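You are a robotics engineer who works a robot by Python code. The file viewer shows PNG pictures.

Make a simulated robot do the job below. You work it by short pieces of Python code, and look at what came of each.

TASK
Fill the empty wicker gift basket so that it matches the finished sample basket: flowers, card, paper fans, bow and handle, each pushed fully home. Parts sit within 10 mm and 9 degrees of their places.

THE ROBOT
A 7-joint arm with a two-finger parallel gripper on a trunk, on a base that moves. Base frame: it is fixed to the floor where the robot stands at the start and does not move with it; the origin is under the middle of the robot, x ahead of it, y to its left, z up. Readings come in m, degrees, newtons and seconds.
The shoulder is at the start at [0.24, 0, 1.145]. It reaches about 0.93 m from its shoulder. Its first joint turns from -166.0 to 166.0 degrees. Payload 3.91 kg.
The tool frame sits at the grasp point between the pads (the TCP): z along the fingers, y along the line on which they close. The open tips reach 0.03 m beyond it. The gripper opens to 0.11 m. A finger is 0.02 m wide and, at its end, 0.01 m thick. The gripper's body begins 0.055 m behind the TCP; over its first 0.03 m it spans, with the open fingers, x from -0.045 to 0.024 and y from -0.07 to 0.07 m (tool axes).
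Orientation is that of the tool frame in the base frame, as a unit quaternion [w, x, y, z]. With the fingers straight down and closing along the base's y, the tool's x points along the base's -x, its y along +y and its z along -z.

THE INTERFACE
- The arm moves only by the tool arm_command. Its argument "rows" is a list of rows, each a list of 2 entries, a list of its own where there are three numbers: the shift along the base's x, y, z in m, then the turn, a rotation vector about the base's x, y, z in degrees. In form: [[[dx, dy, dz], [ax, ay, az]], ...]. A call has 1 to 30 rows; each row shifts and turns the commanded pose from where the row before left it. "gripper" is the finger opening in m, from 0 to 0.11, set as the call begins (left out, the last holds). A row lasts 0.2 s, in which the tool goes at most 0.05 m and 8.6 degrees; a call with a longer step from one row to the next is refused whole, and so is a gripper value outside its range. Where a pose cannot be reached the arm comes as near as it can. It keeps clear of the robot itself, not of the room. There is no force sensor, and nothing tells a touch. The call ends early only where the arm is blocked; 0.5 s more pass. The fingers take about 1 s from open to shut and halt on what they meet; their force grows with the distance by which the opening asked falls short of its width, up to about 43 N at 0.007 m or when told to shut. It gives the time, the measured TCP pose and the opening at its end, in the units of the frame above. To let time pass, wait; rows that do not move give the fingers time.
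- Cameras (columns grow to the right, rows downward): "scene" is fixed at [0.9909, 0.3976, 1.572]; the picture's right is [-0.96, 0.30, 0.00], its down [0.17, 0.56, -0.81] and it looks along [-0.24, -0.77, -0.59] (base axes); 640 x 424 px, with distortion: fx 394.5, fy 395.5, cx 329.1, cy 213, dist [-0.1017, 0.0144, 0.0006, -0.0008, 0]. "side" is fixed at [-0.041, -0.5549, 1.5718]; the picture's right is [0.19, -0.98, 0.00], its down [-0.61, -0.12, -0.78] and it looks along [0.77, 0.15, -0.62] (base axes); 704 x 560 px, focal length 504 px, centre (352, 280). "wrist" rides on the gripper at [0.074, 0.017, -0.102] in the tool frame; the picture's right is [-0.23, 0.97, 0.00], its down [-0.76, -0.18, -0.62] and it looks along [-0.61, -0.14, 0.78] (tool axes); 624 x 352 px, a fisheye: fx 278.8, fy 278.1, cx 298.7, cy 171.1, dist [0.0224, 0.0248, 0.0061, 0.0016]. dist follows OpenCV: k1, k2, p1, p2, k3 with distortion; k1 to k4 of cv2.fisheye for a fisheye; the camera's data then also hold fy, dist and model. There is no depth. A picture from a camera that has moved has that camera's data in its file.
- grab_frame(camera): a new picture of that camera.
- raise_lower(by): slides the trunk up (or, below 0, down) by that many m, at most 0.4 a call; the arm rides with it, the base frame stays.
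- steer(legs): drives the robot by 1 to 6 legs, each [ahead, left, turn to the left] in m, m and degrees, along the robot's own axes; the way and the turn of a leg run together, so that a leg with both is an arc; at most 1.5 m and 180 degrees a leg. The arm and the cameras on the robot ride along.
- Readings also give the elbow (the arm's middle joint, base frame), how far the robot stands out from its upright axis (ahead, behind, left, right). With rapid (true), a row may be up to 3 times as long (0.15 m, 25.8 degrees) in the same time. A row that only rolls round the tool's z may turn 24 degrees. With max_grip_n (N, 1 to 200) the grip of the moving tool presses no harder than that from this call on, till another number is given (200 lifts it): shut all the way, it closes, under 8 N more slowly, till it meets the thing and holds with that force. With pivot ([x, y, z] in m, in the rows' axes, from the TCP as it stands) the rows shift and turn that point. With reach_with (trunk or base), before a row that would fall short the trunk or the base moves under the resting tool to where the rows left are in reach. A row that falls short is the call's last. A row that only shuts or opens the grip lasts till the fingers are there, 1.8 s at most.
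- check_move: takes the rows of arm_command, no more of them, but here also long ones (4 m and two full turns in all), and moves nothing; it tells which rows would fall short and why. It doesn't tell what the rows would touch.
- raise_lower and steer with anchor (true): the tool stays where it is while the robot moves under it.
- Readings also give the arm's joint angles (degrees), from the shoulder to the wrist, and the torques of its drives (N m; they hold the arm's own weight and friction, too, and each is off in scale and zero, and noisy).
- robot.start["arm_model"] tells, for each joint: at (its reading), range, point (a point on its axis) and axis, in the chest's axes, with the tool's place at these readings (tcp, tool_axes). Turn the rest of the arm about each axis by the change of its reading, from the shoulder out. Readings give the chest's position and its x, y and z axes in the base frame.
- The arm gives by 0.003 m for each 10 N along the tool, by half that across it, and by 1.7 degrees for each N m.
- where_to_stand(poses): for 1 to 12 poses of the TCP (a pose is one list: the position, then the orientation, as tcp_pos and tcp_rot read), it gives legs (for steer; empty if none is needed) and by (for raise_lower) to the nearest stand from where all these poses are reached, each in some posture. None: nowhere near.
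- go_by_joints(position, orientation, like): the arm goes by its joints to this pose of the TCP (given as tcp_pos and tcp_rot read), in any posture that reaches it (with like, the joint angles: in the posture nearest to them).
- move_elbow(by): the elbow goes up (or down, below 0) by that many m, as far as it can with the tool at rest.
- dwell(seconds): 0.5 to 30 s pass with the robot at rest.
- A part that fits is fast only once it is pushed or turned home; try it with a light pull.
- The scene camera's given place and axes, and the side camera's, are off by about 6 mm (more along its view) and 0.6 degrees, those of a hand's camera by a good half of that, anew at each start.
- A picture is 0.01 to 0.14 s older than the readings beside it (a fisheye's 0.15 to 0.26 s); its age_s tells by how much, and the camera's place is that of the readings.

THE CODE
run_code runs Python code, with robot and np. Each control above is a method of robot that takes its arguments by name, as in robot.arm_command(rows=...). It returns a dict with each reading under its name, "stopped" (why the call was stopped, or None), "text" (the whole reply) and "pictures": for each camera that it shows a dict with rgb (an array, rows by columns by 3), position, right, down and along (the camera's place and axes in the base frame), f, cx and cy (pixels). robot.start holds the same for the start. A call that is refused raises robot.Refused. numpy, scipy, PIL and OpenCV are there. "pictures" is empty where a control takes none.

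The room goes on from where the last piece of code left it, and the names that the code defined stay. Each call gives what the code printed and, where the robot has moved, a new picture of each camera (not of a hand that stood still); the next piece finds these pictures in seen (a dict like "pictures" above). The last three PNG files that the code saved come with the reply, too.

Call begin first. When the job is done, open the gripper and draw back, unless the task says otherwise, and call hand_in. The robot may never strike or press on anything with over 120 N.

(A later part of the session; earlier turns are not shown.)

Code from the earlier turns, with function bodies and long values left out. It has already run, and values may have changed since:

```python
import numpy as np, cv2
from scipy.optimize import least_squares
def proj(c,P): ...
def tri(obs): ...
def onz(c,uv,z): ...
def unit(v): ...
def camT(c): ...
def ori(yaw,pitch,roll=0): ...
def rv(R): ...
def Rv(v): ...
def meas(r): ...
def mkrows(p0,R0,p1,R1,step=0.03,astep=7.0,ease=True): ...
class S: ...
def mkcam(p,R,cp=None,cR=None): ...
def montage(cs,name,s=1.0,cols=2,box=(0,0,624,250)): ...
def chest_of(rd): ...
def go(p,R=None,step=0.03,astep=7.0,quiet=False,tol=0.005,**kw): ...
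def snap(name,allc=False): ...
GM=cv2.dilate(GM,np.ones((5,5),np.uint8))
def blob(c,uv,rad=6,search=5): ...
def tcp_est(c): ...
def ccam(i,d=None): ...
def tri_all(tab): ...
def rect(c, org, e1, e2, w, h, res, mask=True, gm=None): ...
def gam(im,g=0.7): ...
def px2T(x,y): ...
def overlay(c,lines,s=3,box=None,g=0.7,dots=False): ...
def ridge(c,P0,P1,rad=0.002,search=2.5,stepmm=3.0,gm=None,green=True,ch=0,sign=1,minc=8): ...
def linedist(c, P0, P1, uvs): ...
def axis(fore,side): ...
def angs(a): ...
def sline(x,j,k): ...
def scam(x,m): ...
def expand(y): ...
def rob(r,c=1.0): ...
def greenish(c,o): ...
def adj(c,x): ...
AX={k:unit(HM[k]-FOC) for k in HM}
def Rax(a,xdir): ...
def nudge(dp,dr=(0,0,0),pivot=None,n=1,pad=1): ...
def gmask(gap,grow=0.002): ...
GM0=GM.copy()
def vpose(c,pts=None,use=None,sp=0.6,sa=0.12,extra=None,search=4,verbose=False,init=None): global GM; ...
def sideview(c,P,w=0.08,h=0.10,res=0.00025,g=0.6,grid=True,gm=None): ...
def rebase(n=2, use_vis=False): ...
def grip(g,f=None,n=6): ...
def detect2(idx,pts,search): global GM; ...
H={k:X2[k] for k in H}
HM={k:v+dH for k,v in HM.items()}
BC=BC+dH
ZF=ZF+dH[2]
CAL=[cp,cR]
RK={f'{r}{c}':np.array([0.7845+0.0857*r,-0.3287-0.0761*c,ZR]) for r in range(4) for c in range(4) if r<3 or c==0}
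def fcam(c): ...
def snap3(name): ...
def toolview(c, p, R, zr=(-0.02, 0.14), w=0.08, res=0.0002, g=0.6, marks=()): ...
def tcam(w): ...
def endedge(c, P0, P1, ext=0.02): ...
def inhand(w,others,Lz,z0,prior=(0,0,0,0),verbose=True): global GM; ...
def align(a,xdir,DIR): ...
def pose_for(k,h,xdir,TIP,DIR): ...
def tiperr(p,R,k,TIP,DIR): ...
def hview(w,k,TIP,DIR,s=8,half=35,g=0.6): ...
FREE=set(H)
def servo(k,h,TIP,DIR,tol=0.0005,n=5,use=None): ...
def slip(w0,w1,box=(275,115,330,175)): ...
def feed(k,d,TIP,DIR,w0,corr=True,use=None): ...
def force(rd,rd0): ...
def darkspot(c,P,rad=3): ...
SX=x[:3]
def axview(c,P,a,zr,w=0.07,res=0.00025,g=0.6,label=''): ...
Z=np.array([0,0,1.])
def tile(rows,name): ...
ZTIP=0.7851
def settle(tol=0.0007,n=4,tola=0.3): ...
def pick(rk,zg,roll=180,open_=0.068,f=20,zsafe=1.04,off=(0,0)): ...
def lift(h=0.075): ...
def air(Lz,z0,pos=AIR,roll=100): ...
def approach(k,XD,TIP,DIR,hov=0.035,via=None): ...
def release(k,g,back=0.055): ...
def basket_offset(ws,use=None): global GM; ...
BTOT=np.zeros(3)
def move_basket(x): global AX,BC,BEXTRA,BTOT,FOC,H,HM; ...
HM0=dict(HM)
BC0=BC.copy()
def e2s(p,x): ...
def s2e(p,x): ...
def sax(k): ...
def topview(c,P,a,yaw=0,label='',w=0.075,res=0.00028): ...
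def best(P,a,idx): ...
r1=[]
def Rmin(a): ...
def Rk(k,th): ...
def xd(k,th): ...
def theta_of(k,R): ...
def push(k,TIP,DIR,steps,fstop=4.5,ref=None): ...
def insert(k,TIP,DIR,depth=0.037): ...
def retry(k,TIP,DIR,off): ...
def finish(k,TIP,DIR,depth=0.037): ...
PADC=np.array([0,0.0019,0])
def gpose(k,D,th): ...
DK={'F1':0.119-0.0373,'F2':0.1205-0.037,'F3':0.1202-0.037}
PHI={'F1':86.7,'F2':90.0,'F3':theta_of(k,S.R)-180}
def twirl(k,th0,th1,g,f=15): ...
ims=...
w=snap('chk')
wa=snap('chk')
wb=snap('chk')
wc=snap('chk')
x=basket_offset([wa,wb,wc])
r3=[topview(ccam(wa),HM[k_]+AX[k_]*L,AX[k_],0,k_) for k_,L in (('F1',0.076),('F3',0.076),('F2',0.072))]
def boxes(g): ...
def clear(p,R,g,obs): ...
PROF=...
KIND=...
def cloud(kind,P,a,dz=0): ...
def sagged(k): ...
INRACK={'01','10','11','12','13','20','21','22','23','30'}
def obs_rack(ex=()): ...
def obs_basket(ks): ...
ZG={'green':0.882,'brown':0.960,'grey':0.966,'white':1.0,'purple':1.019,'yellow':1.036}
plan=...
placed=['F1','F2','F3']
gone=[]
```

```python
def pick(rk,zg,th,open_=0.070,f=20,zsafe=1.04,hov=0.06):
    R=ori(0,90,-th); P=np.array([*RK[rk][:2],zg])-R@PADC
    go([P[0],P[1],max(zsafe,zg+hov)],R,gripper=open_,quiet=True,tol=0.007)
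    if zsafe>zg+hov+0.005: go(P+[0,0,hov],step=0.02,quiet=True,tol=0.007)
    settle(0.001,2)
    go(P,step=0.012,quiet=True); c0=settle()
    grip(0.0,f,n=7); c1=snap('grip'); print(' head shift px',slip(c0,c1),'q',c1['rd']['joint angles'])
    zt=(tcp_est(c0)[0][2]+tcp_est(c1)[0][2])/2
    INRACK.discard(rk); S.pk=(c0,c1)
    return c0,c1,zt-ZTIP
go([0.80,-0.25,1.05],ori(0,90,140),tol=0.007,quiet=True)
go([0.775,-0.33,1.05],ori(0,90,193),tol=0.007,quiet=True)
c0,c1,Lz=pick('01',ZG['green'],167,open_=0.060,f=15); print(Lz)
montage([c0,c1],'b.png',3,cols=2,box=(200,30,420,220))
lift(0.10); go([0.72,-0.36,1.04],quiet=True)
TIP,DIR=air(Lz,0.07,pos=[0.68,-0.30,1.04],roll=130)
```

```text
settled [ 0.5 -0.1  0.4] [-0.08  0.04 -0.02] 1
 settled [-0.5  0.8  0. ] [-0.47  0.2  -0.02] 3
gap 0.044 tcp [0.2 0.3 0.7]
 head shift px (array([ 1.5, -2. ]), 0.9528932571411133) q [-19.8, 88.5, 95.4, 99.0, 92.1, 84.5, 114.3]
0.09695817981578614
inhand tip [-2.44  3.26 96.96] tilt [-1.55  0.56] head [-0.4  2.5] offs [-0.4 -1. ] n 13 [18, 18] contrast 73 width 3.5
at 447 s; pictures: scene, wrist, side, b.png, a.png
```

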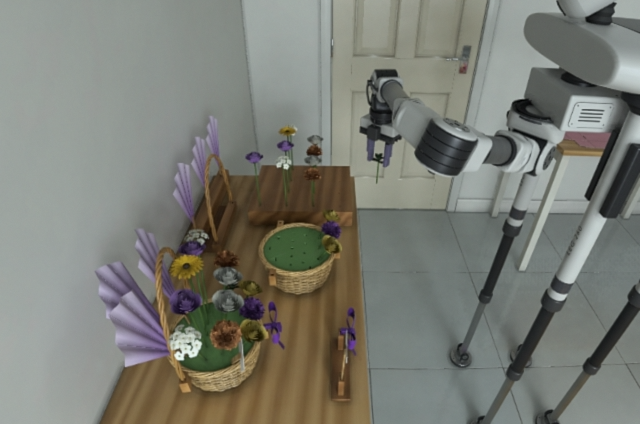

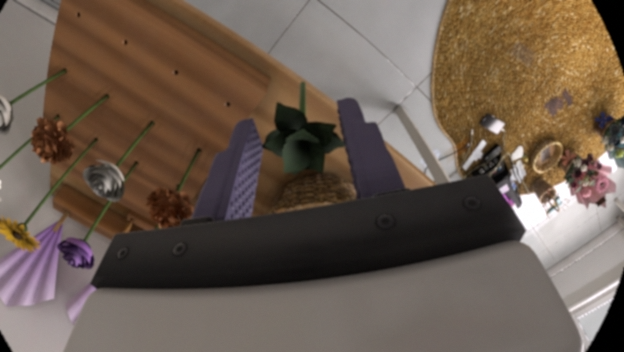

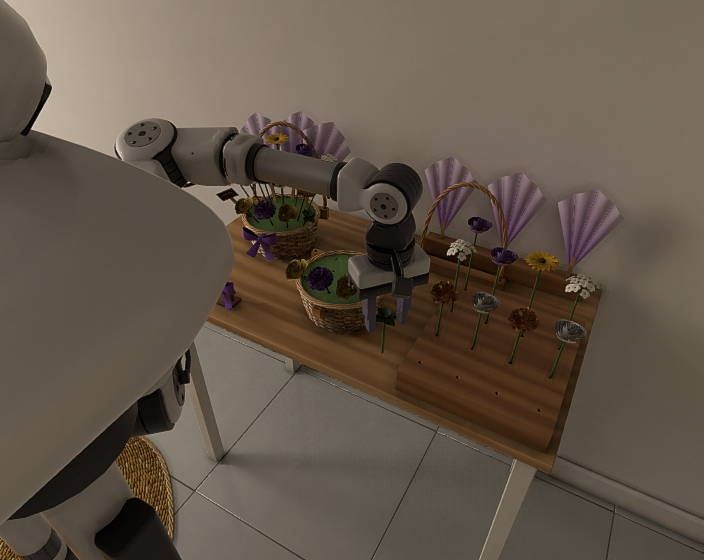

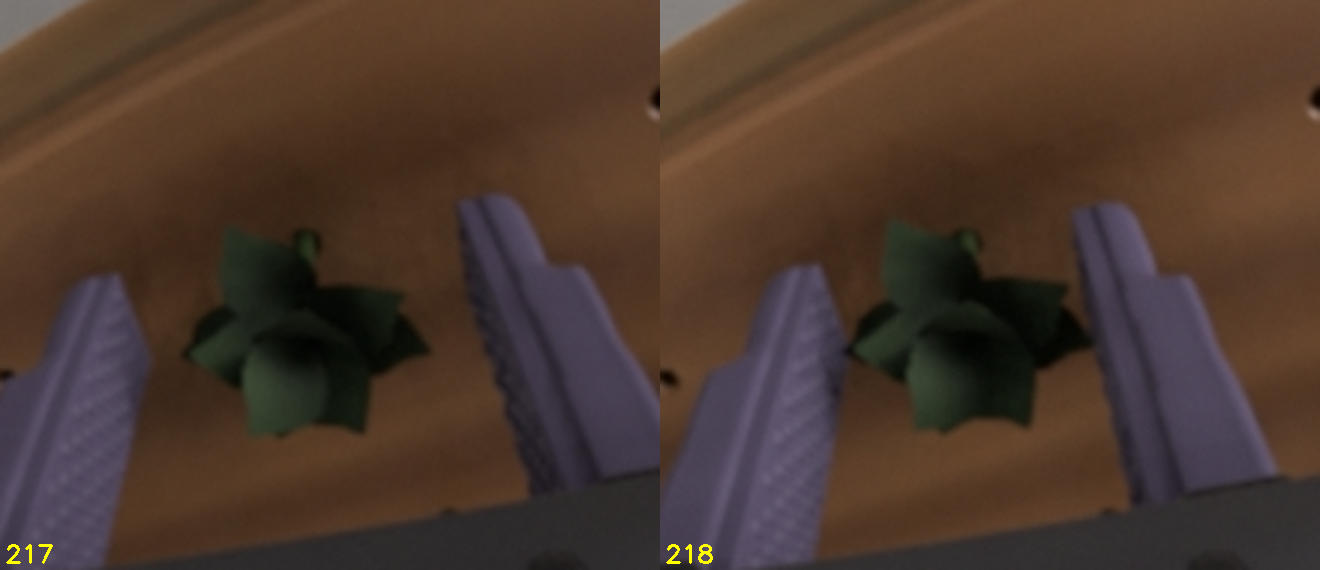

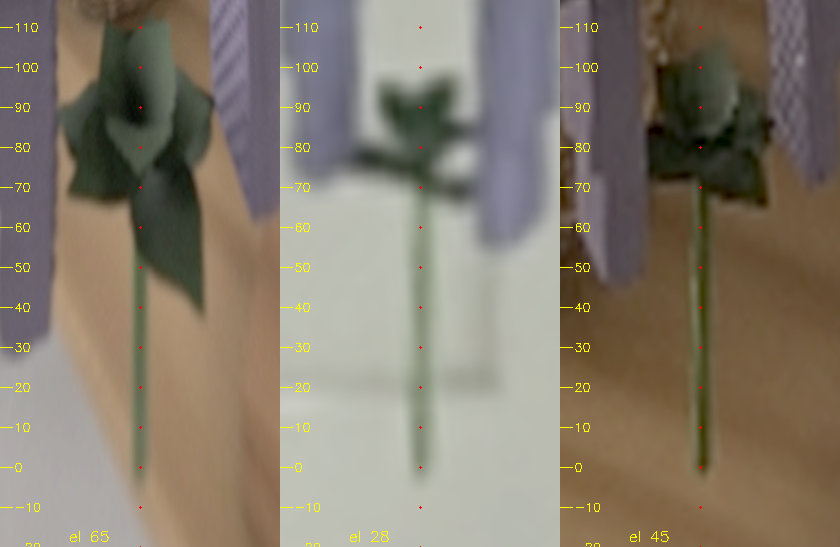

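```python
k='F4'; OB={**obs_rack(),**obs_basket(['F1','F2','F3'])}
for th in (150,160,167):
    print(th,[clear(*pose_for(k,h,xd(k,th),TIP,DIR),g,OB) for h,g in ((0.05,0.044),(0.035,0.044),(0.01,0.044),(-0.015,0.044),(-0.037,0.044),(-0.037,0.056))])
p_,R_=pose_for(k,0.035,xd(k,163),TIP,DIR); print(p_)
def pathclear(p0,R0,p1,R1,g,OB,held=None,n=15):
    out=[]; dr=rv(R1@R0.T)
    for t in np.linspace(0,1,n):
        p=p0+(p1-p0)*t; R=Rv(dr*t)@R0; c=clear(p,R,g,OB)
        if held is not None:
            Hh=held@R.T+p
            for nme,P in OB.items():
                d=cKDTree(P).query(Hh)[0].min()*1e3
                if d<c[0]: c=(round(d,1),nme,'held')
        out.append(c+(round(t,2),))
    return min(out,key=lambda a:a[0])
from scipy.spatial import cKDTree
def heldcloud(kind,TIP,DIR): return cloud(kind,np.zeros(3),Z,50.4)@np.diag([1,-1,-1])@Rmin(DIR).T+TIP
def rimcloud():
    t=np.arange(0,6.28,0.05); return np.vstack([BC+np.c_[r*np.cos(t),r*np.sin(t),np.full(len(t),z)] for r,z in ((0.097,0.012),(0.105,0.004),(0.09,0.004),(0.115,-0.005))])
OB['rim']=rimcloud()
print(pathclear(S.p,S.R,p_+[0,0,0.02],R_,0.044,OB,heldcloud('green',TIP,DIR)))
print(robot.check_move(rows=mkrows(S.p,S.R,p_+[0,0,0.02],R_))['text'])
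```

```text
150 [(np.float64(47.6), 'F3', 7), (np.float64(34.6), 'F3', 7), (np.float64(19.7), 'F3', 7), (np.float64(14.3), '10', 0), (np.float64(9.4), '10', 1), (np.float64(9.4), '10', 1)]
160 [(np.float64(46.1), 'F3', 7), (np.float64(32.3), 'F3', 7), (np.float64(15.7), 'F3', 7), (np.float64(7.6), '10', 0), (np.float64(5.9), '10', 1), (np.float64(5.9), '10', 1)]
167 [(np.float64(44.7), 'F3', 7), (np.float64(30.8), 'F3', 7), (np.float64(12.2), 'F3', 7), (np.float64(7.5), '10', 0), (np.float64(7.6), '10', 0), (np.float64(7.6), '10', 0)]
[ 0.8317 -0.2245  0.982 ]
(np.float64(20.6), 'F3', 'held', np.float64(0.86))
every row is in reach
at 447 s; pictures: scene, wrist, side
```

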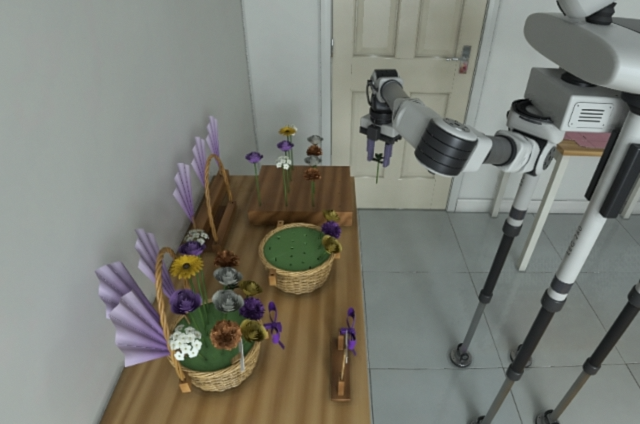

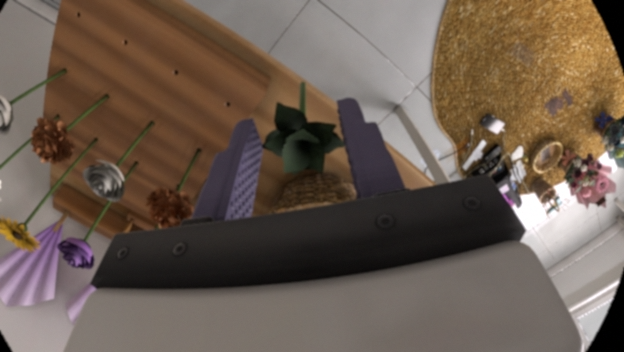

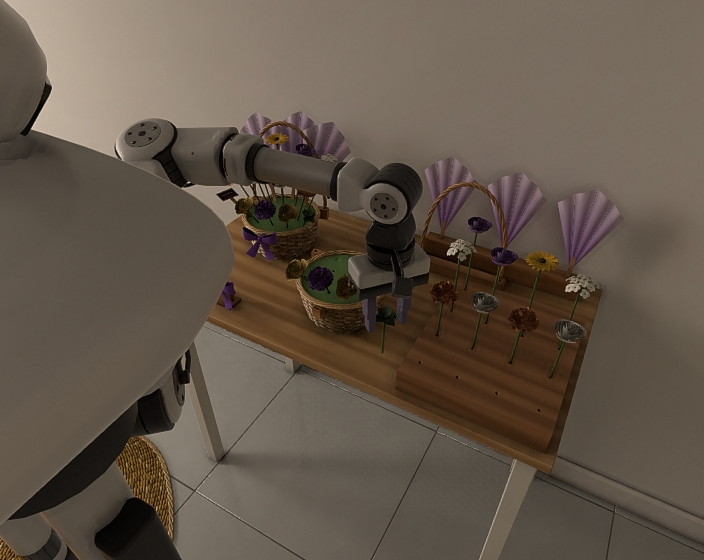

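```python
_blob=blob
def blob(c,uv,rad=6,search=5):
    b=_blob(c,uv,rad,search)
    if b is None: return None
    t=np.arange(0,6.28,0.3927); r=7.5
    xy=np.round(b+r*np.c_[np.cos(t),np.sin(t)]).astype(int)
    xy[:,0]=np.clip(xy[:,0],0,c['rgb'].shape[1]-1); xy[:,1]=np.clip(xy[:,1],0,c['rgb'].shape[0]-1)
    col=c['rgb'][xy[:,1],xy[:,0]].astype(float); med=np.median(col[:,1])
    good=(col[:,1]>1.15*col[:,0])&(col[:,1]>1.2*col[:,2])&(col[:,1]>0.8*med)
    return b if good.all() else None
w=approach(k,xd(k,166),TIP,DIR); im1=hview(w,k,TIP,DIR,10,30)
tile([[im1]],'a.png')
```

```text
at [ 0.8308 -0.2241  1.0035] err [-1.   0.4  1.5] [-0.3   0.08  0.07] gap 0.0437 q [-32.7, 109.4, 98.9, 107.9, 95.9, 97.1, 121.2] elb [0.64 0.   1.26]
 h 36.1 lat [0.99 0.1 ] ang [-0.52 -0.05] nh 4
 h 10.0 lat [0.61 0.08] ang [ 0.04 -0.18] nh 3
 h 12.3 lat [-0.49 -0.58] ang [ 0.03 -0.19] nh 3
 h 12.2 lat [-0.49 -0.57] ang [ 0.03 -0.19] nh 3
 h 6.4 lat [-0.2  -0.99] ang [ 0.01 -0.29] nh 3
 h 3.8 lat [-0.32  0.69] ang [-0.01 -0.2 ] nh 3
 h 5.2 lat [-0.14  0.22] ang [-0.02 -0.28] nh 3
at 458 s; pictures: scene, wrist, side, a.png
```

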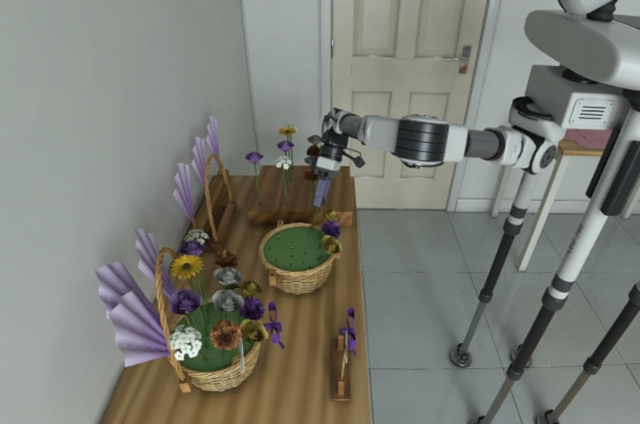

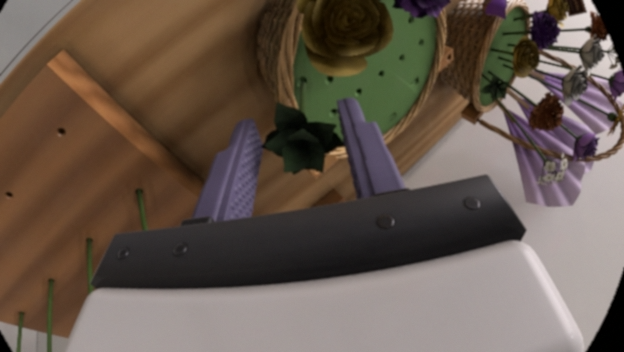

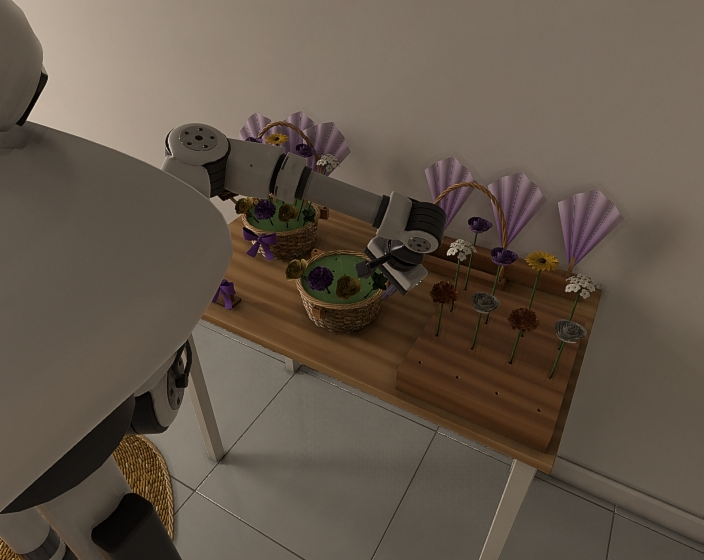

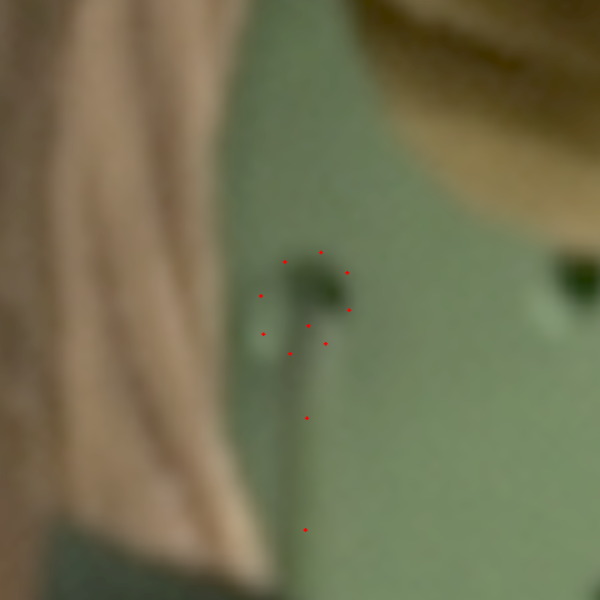

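```python
def enter(k,TIP,DIR,offs=((-0.8,0.6),(0.8,0.6),(0,-1),(-1.4,-0.6),(1.4,-0.6),(0,1.6))):
    S.wprev=S.w0
    w,hh,ok=push(k,TIP,DIR,(S.hc+0.002,0.005,0.003),fstop=3.8)
    if ok: return TIP,True
    for off in offs:
        if np.abs(slip(S.w0,w)[0]).max()>2.5: print('SLIPPED'); return TIP,False
        print('retry',off); w,ok,T2=retry(k,TIP,DIR,off)
        if ok: return T2,True
    return TIP,False
def finish(k,TIP,DIR,depth=0.037):
    rem=S.hc+depth-0.003
    n=int(np.ceil(rem/0.009)); w,hh,ok=push(k,TIP,DIR,[rem/n]*n)
    if not ok: print('RESISTANCE'); return w,False
    ref=w
    w,hh,ok=push(k,TIP,DIR,(0.004,0.0015,0.0012,0.0012,0.0012),fstop=3.8,ref=ref)
    print(' home at %.1f'%(hh*1e3),'stopped by force',not ok)
    if S.hc<hh-0.002: w,_,_=push(k,TIP,DIR,(S.hc-hh+0.0015,),fstop=50,ref=ref)
    S.hh=hh
    return w,(not ok) and hh<-(depth-0.003)
T2,ok=enter(k,TIP,DIR)
if ok: w,ok=finish(k,T2,DIR)
print(ok)
```

```text
cmd -2.0 h -1.8 dF -0.2 [0.7 0.2] lat [0.4 0.3] slip [-0.25  0.  ] nh 3
  cmd -7.0 h -7.7 dF -1.6 [0.6 0.3] lat [-0.3  0.4] slip [-0.25  0.  ] nh 3
  cmd -10.0 h -9.4 dF 1.2 [-0.7 -0.3] lat [0.3 0.1] slip [-0.25  0.  ] nh 3
  cmd -18.0 h -17.5 dF 0.7 [ 0.2 -1.5] lat [0.5 0.1] slip [-0.25  0.  ] nh 3
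  cmd -26.0 h -26.0 dF -0.7 [ 0.6 -0.3] lat [ 0.1 -0.3] slip [-0.25 -0.25] nh 1
  cmd -34.0 h -33.3 dF -1.4 [0.4 2.9] lat [0.4 0. ] slip [ 0.   -0.75] nh 2
  cmd -38.0 h -36.3 dF 2.2 [ 1.1 -1.3] lat [ 0.7 -0.5] slip [ 0.   -0.75] nh 1
  cmd -39.5 h -36.5 dF 5.2 [-1.  -1.4] lat [ 0.5 -0.4] slip [ 0.  -0.5] nh 1
 home at -36.5 stopped by force True
  cmd -38.0 h -37.2 dF 2.3 [-0.8 -1.3] lat [-0.8 -0.3] slip [ 0.   -0.25] nh 1
True
at 471 s; pictures: scene, wrist, side
```

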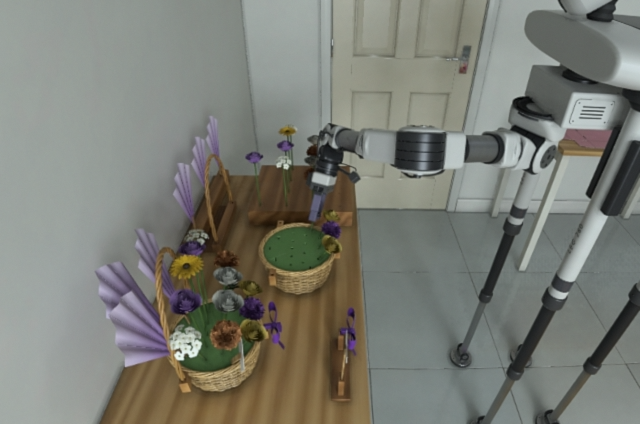

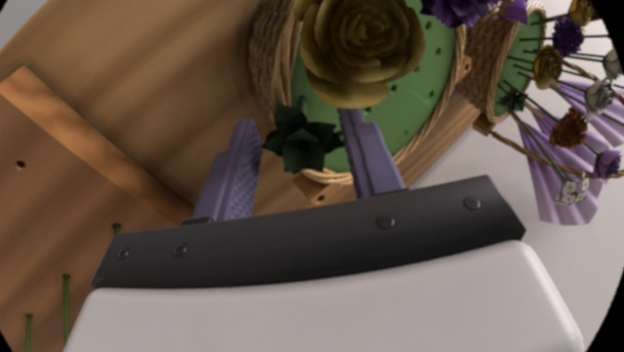

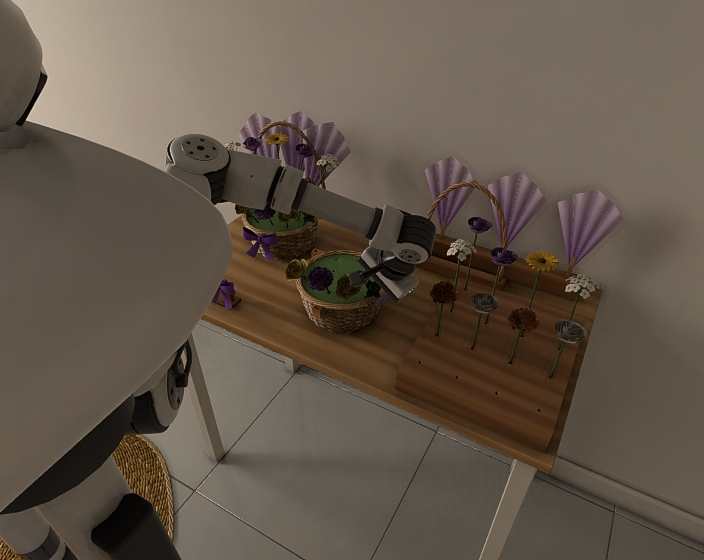

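```python
wr=release(k,0.058,back=0.065)
go([0.86,-0.17,1.06],ori(0,90,120),quiet=True,tol=0.007)
go([0.88,-0.12,1.06],ori(0,90,30),quiet=True,tol=0.007,gripper=0.11)
S.last=robot.steer(legs=[[0.09,0,0]],anchor=True); print(S.last['stopped'],chest_of(S.last)[0],meas(S.last)[0]-S.p)
cs=[]
for p,R in (([0.97,-0.09,0.99],ori(0,90,0)),([0.965,-0.09,0.935],ori(0,90,0)),([0.965,-0.045,0.94],ori(0,85,-25)),([0.965,-0.13,0.94],ori(0,85,25)),([0.93,-0.09,0.98],ori(0,60,0))):
    go(p,R,tol=0.007); cs.append(snap('slots'))
x=basket_offset(cs); print(x,[np.round(basket_offset([q]),1) for q in cs]); move_basket(x); print(BTOT)
for q in cs: vpose(q,use=FREE,verbose=True)
montage(cs[:4],'a.png',2,cols=2,box=(100,0,500,230))
```

```text
gap 0.0578 tcp [0.2 0.9 2.2]
None [ 0.3209 -0.153   1.1464] [ 0.0021  0.0021 -0.0005]
at [ 0.9721 -0.0859  0.9879] err [ 2.1  4.1 -2.1] [-0.19  0.43  0.07] gap 0.1099 q [-50.7, 103.4, 96.9, 89.7, 76.0, 83.6, -36.7] elb [0.66 0.1  1.23]
at [ 0.967  -0.0869  0.9349] err [ 2.   3.1 -0.1] [-0.19  0.43 -0.04] gap 0.1099 q [-51.0, 99.8, 100.8, 91.7, 80.0, 79.3, -38.1] elb [0.67 0.11 1.2 ]
at [ 0.9671 -0.0432  0.9399] err [ 2.1  1.8 -0.1] [-0.46  0.25  0.24] gap 0.1099 q [-56.9, 101.2, 101.2, 94.0, 81.8, 74.1, -59.8] elb [0.63 0.13 1.21]
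at [ 0.9659 -0.1266  0.94  ] err [ 0.9  3.4 -0. ] [-0.03  0.41  0.12] gap 0.1099 q [-49.3, 100.4, 99.8, 96.7, 83.9, 76.0, -20.7] elb [0.67 0.1  1.2 ]
at [ 0.9308 -0.0868  0.9799] err [ 0.8  3.2 -0.1] [-0.36  0.35  0.16] gap 0.1099 q [-68.6, 102.0, 95.2, 121.3, 107.7, 61.8, -59.5] elb [0.57 0.17 1.22]
[ 0.5373 -0.4088 -0.2636] [array([ 1. , -0.1, -0.4]), array([ 1.2, -0.9, -0.3]), array([-0.3, -0.7, -0.6]), array([-0.3,  0.2,  0.1]), array([ 0.8, -0.6, -0.1])]
[3.6475 0.3404 0.7526]
holes ['T1', 'T2', 'T3', 'T4', 'T5', 'M1', 'M2', 'M3', 'M4'] corr [-0.44 -0.24 -0.47  0.02 -0.07  0.09] rms 0.13
holes ['T1', 'T2', 'T3', 'T4', 'T5', 'M1', 'M2', 'M3', 'M4'] corr [-0.64  0.47 -0.7   0.02 -0.22  0.01] rms 0.2
holes ['T1', 'T2', 'T3', 'T4', 'M1'] corr [ 0.55  0.33 -0.23  0.08 -0.04  0.16] rms 0.19
holes ['T2', 'T3', 'T4', 'T5', 'M4'] corr [ 0.55 -0.64 -0.68 -0.07 -0.06 -0.17] rms 0.12
holes ['T1', 'T2', 'T3', 'T4', 'T5'] corr [-0.18  0.08  0.88  0.03  0.02 -0.1 ] rms 0.09
at 494 s; pictures: scene, wrist, side, a.png
```

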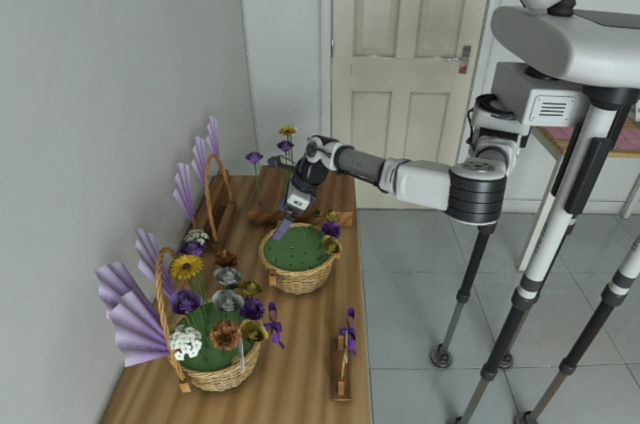

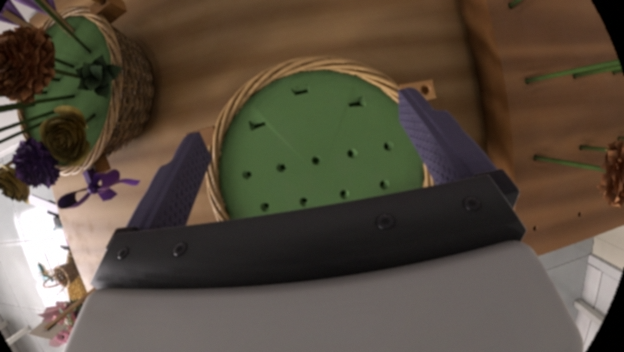

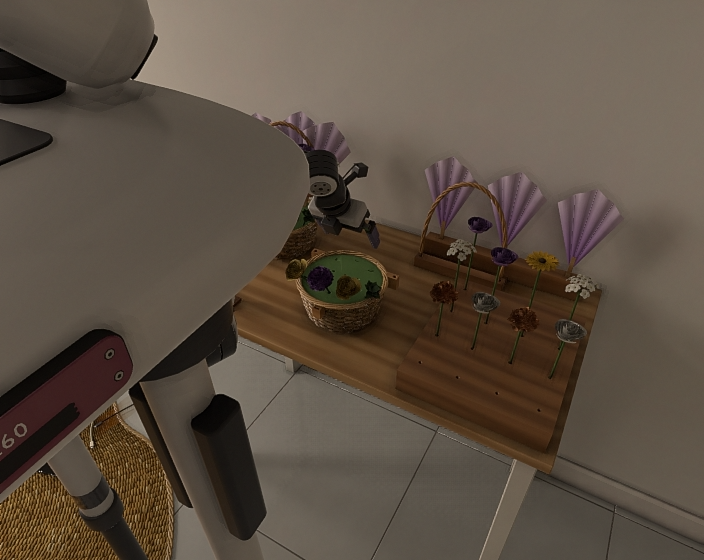

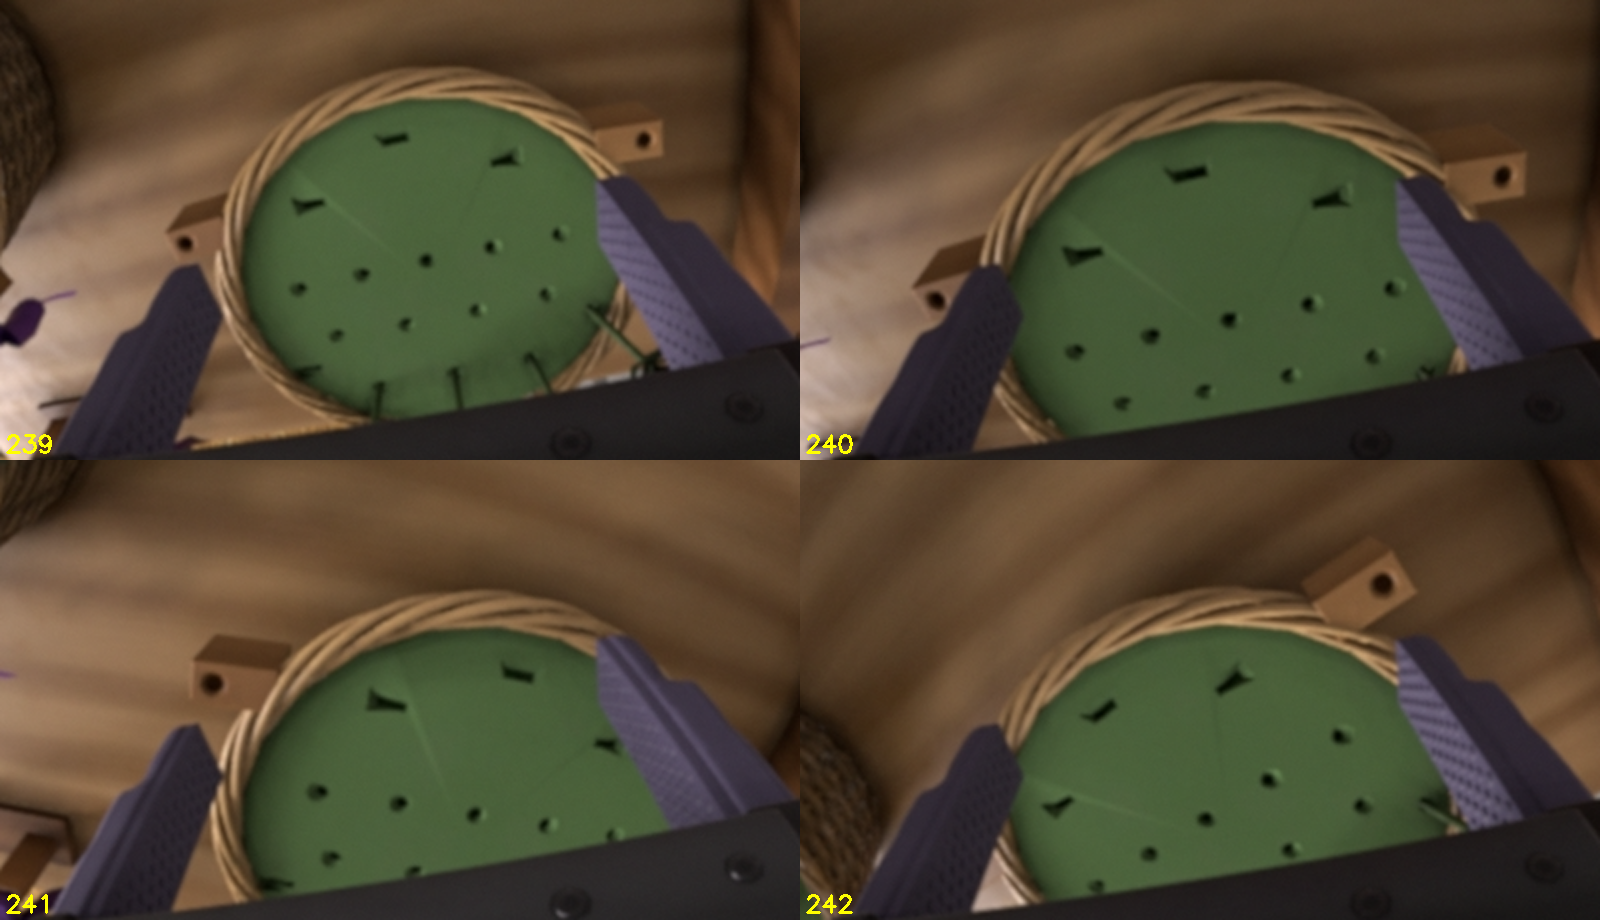

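```python
def RB_(): return Rv([0,0,BTOT[2]])
def b2w(p): return np.asarray(p)@RB_().T+BC
def w2b(p): return (np.asarray(p)-BC)@RB_()
def bcam(c,B=None):
    # camera in the basket's frame
    bc,yaw=(BC,BTOT[2]) if B is None else B; Rz=Rv([0,0,yaw]); d=dict(c)
    d['position']=(c['position']-bc)@Rz
    for k in('right','down','along'): d[k]=c[k]@Rz
    return d
SLOTCAMS=[bcam(ccam(q)) for q in cs]; OLDCAMS=[bcam(ccam(i),(BC0,0)) for i in (1,2,3,4,5,6,7,8,10,37,41,46,52,53,54,59)]
def smpcam(i): return bcam(ccam(i),(np.array([SX[0],SX[1],ZF]),SX[2]))
FOCB=np.array([0.014,0,-0.144])
SL={'AL':np.array([0.0555,0.0435,0]),'AC':np.array([0.0745,0,0]),'AR':np.array([0.0555,-0.0435,0]),'CD':np.array([-0.0361,0.075,0])}
def grid(im,res,step=0.002):
    im=im.copy(); h,w=im.shape[:2]
    for a in np.arange(-10,11)*step:
        for b in np.arange(-10,11)*step:
            x=int(round((w-1)/2+a/res)); y=int(round((h-1)/2+b/res))
            if 0<=x<w and 0<=y<h: cv2.circle(im,(x,y),2 if a==0 and b==0 else 1,(255,0,0) if (a==0 or b==0) else (200,200,0),-1)
    return im
def planeview(c,P,e1,e2,w,h,res,g=0.5,label=''):
    im,ok=rect(c,P,e1,e2,w,h,res); im=grid(gam(im,g),res); cv2.putText(im,label,(3,14),0,0.5,(255,255,255),1); return im
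rows=[]
for k in ('AL','AC','AR'):
    a=unit(SL[k]-FOCB); row=[]
    for c in SLOTCAMS[:4]+[OLDCAMS[2]]:
        d=unit(c['position']-SL[k]); row.append(planeview(c,SL[k],[0,-1,0],[-1,0,0],0.024,0.018,0.00008,label='%s %d %d'%(k,*(np.array(angs(d))-angs(a)))))
    rows.append(row)
k='CD'; a=unit(SL[k]-FOCB); row=[]
for c in (OLDCAMS[0],OLDCAMS[1],OLDCAMS[3],OLDCAMS[7],OLDCAMS[2]):
    d=unit(c['position']-SL[k]); row.append(planeview(c,SL[k],[0,-1,0],[-1,0,0],0.024,0.018,0.00008,label='%s %d %d'%(k,*(np.array(angs(d))-angs(a)))))
rows.append(row); tile(rows,'a.png')
# sockets
for n,obs_ in (('L',[(SLOTCAMS[0],(185/2+100,243/2)),(SLOTCAMS[1],(136/2+100,300/2)),(SLOTCAMS[2],(211/2+100,223/2)),(OLDCAMS[0],(173,111)),(OLDCAMS[1],(198/1.2,110/1.2)),(OLDCAMS[8],(158,141))]),
    ('R',[(SLOTCAMS[0],(643/2+100,139/2)),(SLOTCAMS[1],(702/2+100,176/2)),(SLOTCAMS[3],(582/2+100,124/2)),(OLDCAMS[0],(410,58.5)),(OLDCAMS[1],(484/1.2,42/1.2)),(OLDCAMS[3],(469/1.2,145/1.2))])):
    o=[(c,_blob({**c,'cam':'x'},uv,6,3)) for c,uv in obs_]; P,r_=tri(o); print(n,P,np.round(r_,1)); SL['S'+n]=P
```

```text
L [0.0547 0.1037 0.005 ] [-0.1  0.  -0.5  0.  -0.1 -0.1  0.1  0.2 -0.1  0.2  0.7 -0.3]
R [ 0.0553 -0.1023  0.0039] [ 0.3  0.1  0.3 -0.1 -0.3 -0.2 -0.2  0.  -0.2 -0.  -0.3  0.5]
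at 494 s; pictures: a.png
```

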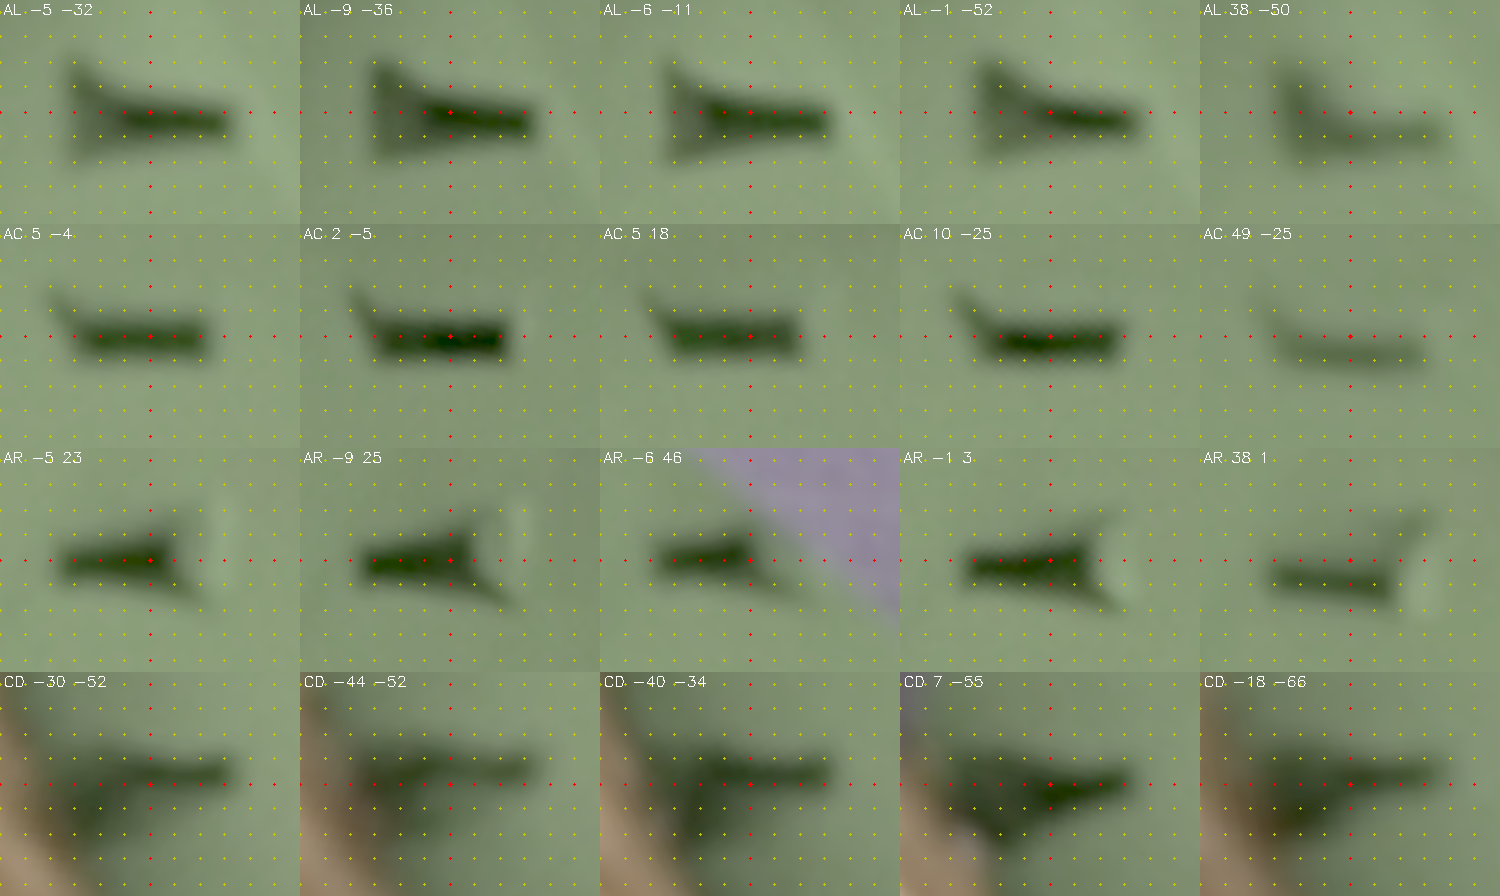

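```python
for k in HM:
    a=AX[k]; t=np.degrees(np.arccos(a[2])); hdir=np.array([a[0],a[1],0]); hdir=hdir/(np.linalg.norm(hdir)+1e-9)
    HM[k]=HM[k]+RB_()@np.array([0,0.0005,0])-hdir*0.000015*t
SL.update(AL=np.array([0.0550,0.0424,0]),AR=np.array([0.0550,-0.0415,0]),AC=np.array([0.0743,0.0005,0]),CD=np.array([-0.0357,0.0745,0]))
AUXB={'AL':SL['AL']+[0,0.001,-0.001],'AC':SL['AC']+[0,0,-0.001],'AR':SL['AR']+[0,0.001,-0.001],'SL':SL['SL'],'SR':SL['SR']}
AUXOFF={}
def auxblob(c,uv,name,search):
    slot=name[0]=='A'
    b=_blob(c,uv,9 if slot else 5,search)
    if b is None: return None
    t=np.arange(0,6.28,0.3927); r=12 if slot else 5.5
    xy=np.round(b+r*np.c_[np.cos(t),np.sin(t)]).astype(int)
    xy[:,0]=np.clip(xy[:,0],0,c['rgb'].shape[1]-1); xy[:,1]=np.clip(xy[:,1],0,c['rgb'].shape[0]-1)
    col=c['rgb'][xy[:,1],xy[:,0]].astype(float); med=np.median(col[:,1])
    good=((col[:,1]>1.1*col[:,0])&(col[:,1]>0.72*med)) if slot else ((col[:,0]>1.15*col[:,1])&(col[:,1]>0.6*med))
    return b if good.mean()>0.85 else None
def vpose(c,pts=None,use=None,sp=0.6,sa=0.12,search=4,verbose=False,aux=True):
    global GM
    GM=gmask(c['rd']['finger_gap']); p0,R0=tcp_est(c); x=np.zeros(6); use=FREE if use is None else use
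    for srch in (search,2):
        cam=mkcam(p0+x[:3]*1e-3,Rv(x[3:])@R0,*CAL); cam['rgb']=c['rgb']; cam['cam']='wrist'
        ob={}
        for k in use:
            b=blob(cam,proj(cam,H[k])[0],search=srch)
            if b is not None: ob[k]=(H[k],b,0.15)
        if aux:
            for k,P in AUXB.items():
                if k not in AUXOFF and k[0]=='A': continue
                Pw=b2w(P+AUXOFF.get(k,0)); b=auxblob(cam,proj(cam,Pw)[0],k,srch)
                if b is not None: ob[k]=(Pw,b,0.25 if k in AUXOFF else 0.45)
        if not ob: break
        Pw=np.array([v[0] for v in ob.values()]); uv=np.array([v[1] for v in ob.values()]); sg=np.array([v[2] for v in ob.values()])[:,None]
        r=least_squares(lambda x:np.concatenate([x[:3]/sp,x[3:]/sa,rob(((proj(mkcam(p0+x[:3]*1e-3,Rv(x[3:])@R0,*CAL),Pw)-uv)/sg).ravel(),2.5)]),x); x=r.x
    GM=GM0
    c['ref']=(p0+x[:3]*1e-3,Rv(x[3:])@R0); c['nh']=len(ob); c['corr']=x; c['lm']=list(ob)
    if verbose and ob: print('marks',list(ob),'corr',np.round(x,2),'rms',round(float(np.sqrt(np.mean(r.fun[6:]**2))),2))
    return c['ref']
def anchor_aux(w):
    global GM
    AUXOFF.clear(); vpose(w,verbose=True,search=5)
    if not [k for k in w['lm'] if k in H]: return
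    cam=ccam(w); GM=gmask(w['rd']['finger_gap'])
    for k,P in AUXB.items():
        Pw=b2w(P); b=auxblob(cam,proj(cam,Pw)[0],k,3)
        if b is not None:
            o=w2b(onz(cam,[b],Pw[2])[0])-P
            if np.linalg.norm(o)<0.002: AUXOFF[k]=o
    GM=GM0; print(' aux',{k:np.round(v[:2]*1e3,1).tolist() for k,v in AUXOFF.items()})
def world_obs():
    OB={**obs_rack(),**obs_basket([k for k in H if k not in FREE])}; OB['rim']=rimcloud(); OB.update(STATIC); return OB
def smpcloud():
    out=[cloud(KIND[k],*sax(k),13.3) for k in HM0]; return np.vstack(out)
t=np.linspace(0,np.pi,60)
STATIC={'sample':smpcloud(),'handle':np.c_[np.full(60,1.145),-0.268+0.105*np.cos(t),0.83+0.225*np.sin(t)**0.6]}
def safe_go(p,R,held=None,g=0.06,mind=6,**kw):
    R=S.R if R is None else R
    c=pathclear(S.p,S.R,np.array(p,float),R,g,world_obs(),held)
    if c[0]<mind: print('path',c); raise RuntimeError('too close')
    return go(p,R,quiet=True,tol=0.007,**kw)
def approach(k,XD,TIP,DIR,held=None,hov=0.035,up=0.02):
    p_,R_=pose_for(k,hov,XD,TIP,DIR)
    safe_go(p_+np.array([0,0,up]),R_,held,0.056,mind=5); go(p_,R_,step=0.015,tol=0.007)
    anchor_aux(snap('hov'))
    w,hh,lat=servo(k,0.012,TIP,DIR,tol=0.0012,n=3)
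    w,hh,lat=servo(k,0.005,TIP,DIR,n=6)
    S.hc=hh; S.lat=np.zeros(3); S.w0=w
    return w
go([0.90,-0.14,1.10],ori(0,90,45),quiet=True,tol=0.007); settle(0.001,2)
c0,c1,Lz=pick('10',ZG['brown'],312,zsafe=1.10); print(Lz)
montage([c0,c1],'b.png',3,cols=2,box=(200,30,420,220))
lift(0.075)
```

```text
settled [ 1.6  0.  -0.6] [ 0.21 -0.17 -0.2 ] 1
 settled [ 0.7  0.2 -0.6] [0.02 0.06 0.02] 0
 settled [ 0.7 -0.5 -0.3] [0.08 0.02 0.04] 0
gap 0.0565 tcp [ 1.3 -0.6  0.2]
 head shift px (array([-7.75,  6.5 ]), 0.8967574834823608) q [-31.2, 100.1, 94.8, 106.7, 81.5, 82.6, -25.7]
0.17460702567217212
at 511 s; pictures: scene, wrist, side, b.png
```

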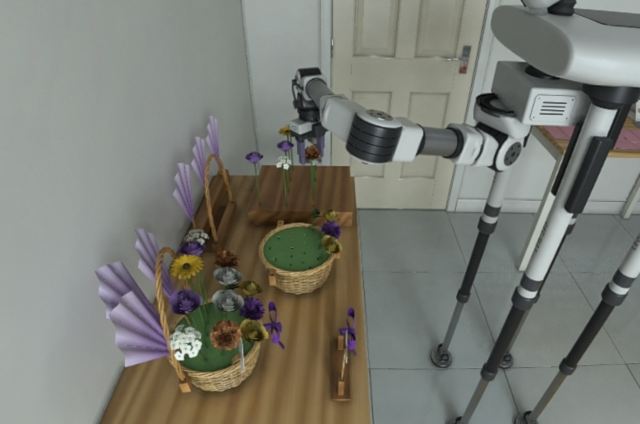

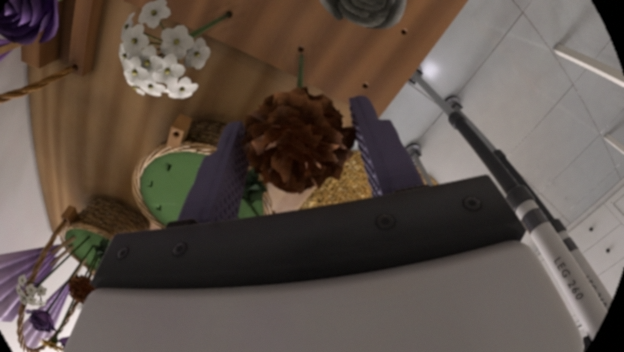

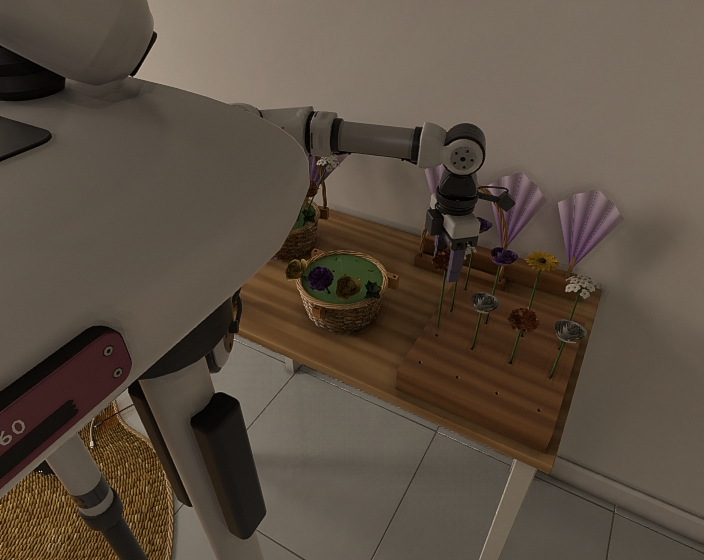

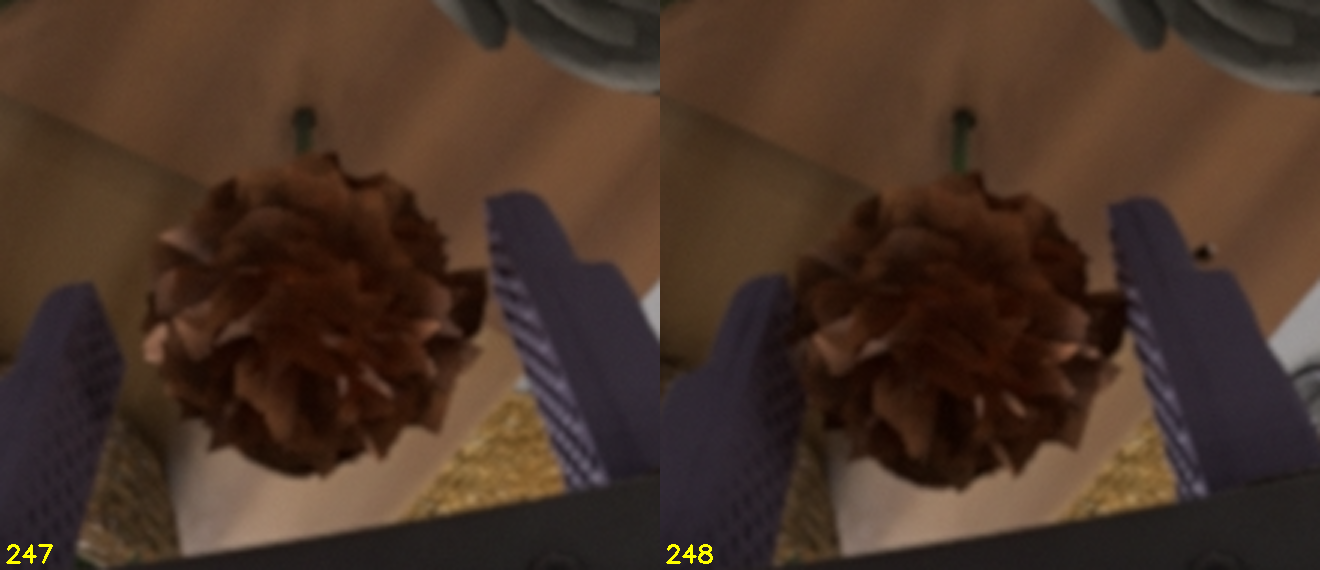

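```python
def air(Lz,z0,kind,th=285,xy=(0.79,-0.31),ztip=0.90):
    held=heldcloud(kind,np.array([0,0.002,Lz]),np.array([0,0,1.]))
    safe_go([xy[0],xy[1],ztip+Lz],ori(0,90,-th),held,0.056,mind=5)
    w,a,b=snap3('air'); p,R=tcp_est(w)
    T_,D_,ih=inhand(w,[a,b],Lz,z0,prior=(0,1.5,0,0))
    ims=[axview(c,p+R@T_,-R@D_,(-0.02,Lz+0.01),w=0.06,res=max(0.00025,(Lz+0.03)/640)) for c in (ccam(w),a,b)]
    S.airims=ims; return T_,D_,heldcloud(kind,T_,D_)
safe_go(S.p+[-0.05,0,0.02],None,heldcloud('brown',np.array([0,0.002,Lz]),Z),0.056,mind=3)
TIP,DIR,held=air(Lz,0.10,'brown')
k='M1'
safe_go([0.86,-0.22,0.985+Lz],ori(0,90,48),held)
w=approach(k,xd(k,312),TIP,DIR,held); im1=hview(w,k,TIP,DIR,10,30)
tile([S.airims+[im1]],'a.png')
```

```text
inhand tip [ -1.09   3.02 174.61] tilt [-0.    1.14] head [-1.1 -0.1] offs [-0.6 -0.8] n 45 [17, 43] contrast 59 width 3.8
at [0.8387 0.0346 1.0636] err [-0.1 -0.5 -0. ] [0.3  0.34 0.23] gap 0.0565 q [-86.1, 84.6, 69.8, 111.5, 75.8, 90.9, 21.2] elb [0.47 0.21 1.12]
marks ['M2', 'T1', 'T2', 'SL'] corr [-0.24 -0.28  0.21 -0.05  0.02 -0.08] rms 0.64
 aux {'SL': [0.0, 0.5]}
 h 34.8 lat [-0.45  0.92] ang [0.   0.22] nh 4
 h 11.4 lat [-0.42 -0.66] ang [-0.02  0.15] nh 4
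 h 11.4 lat [-0.4  -0.69] ang [-0.03  0.15] nh 4
 h 5.2 lat [-0.49 -0.34] ang [-0.02  0.22] nh 4
 h 5.0 lat [0.29 0.26] ang [-0.04  0.32] nh 4
at 526 s; pictures: scene, wrist, side, a.png
```

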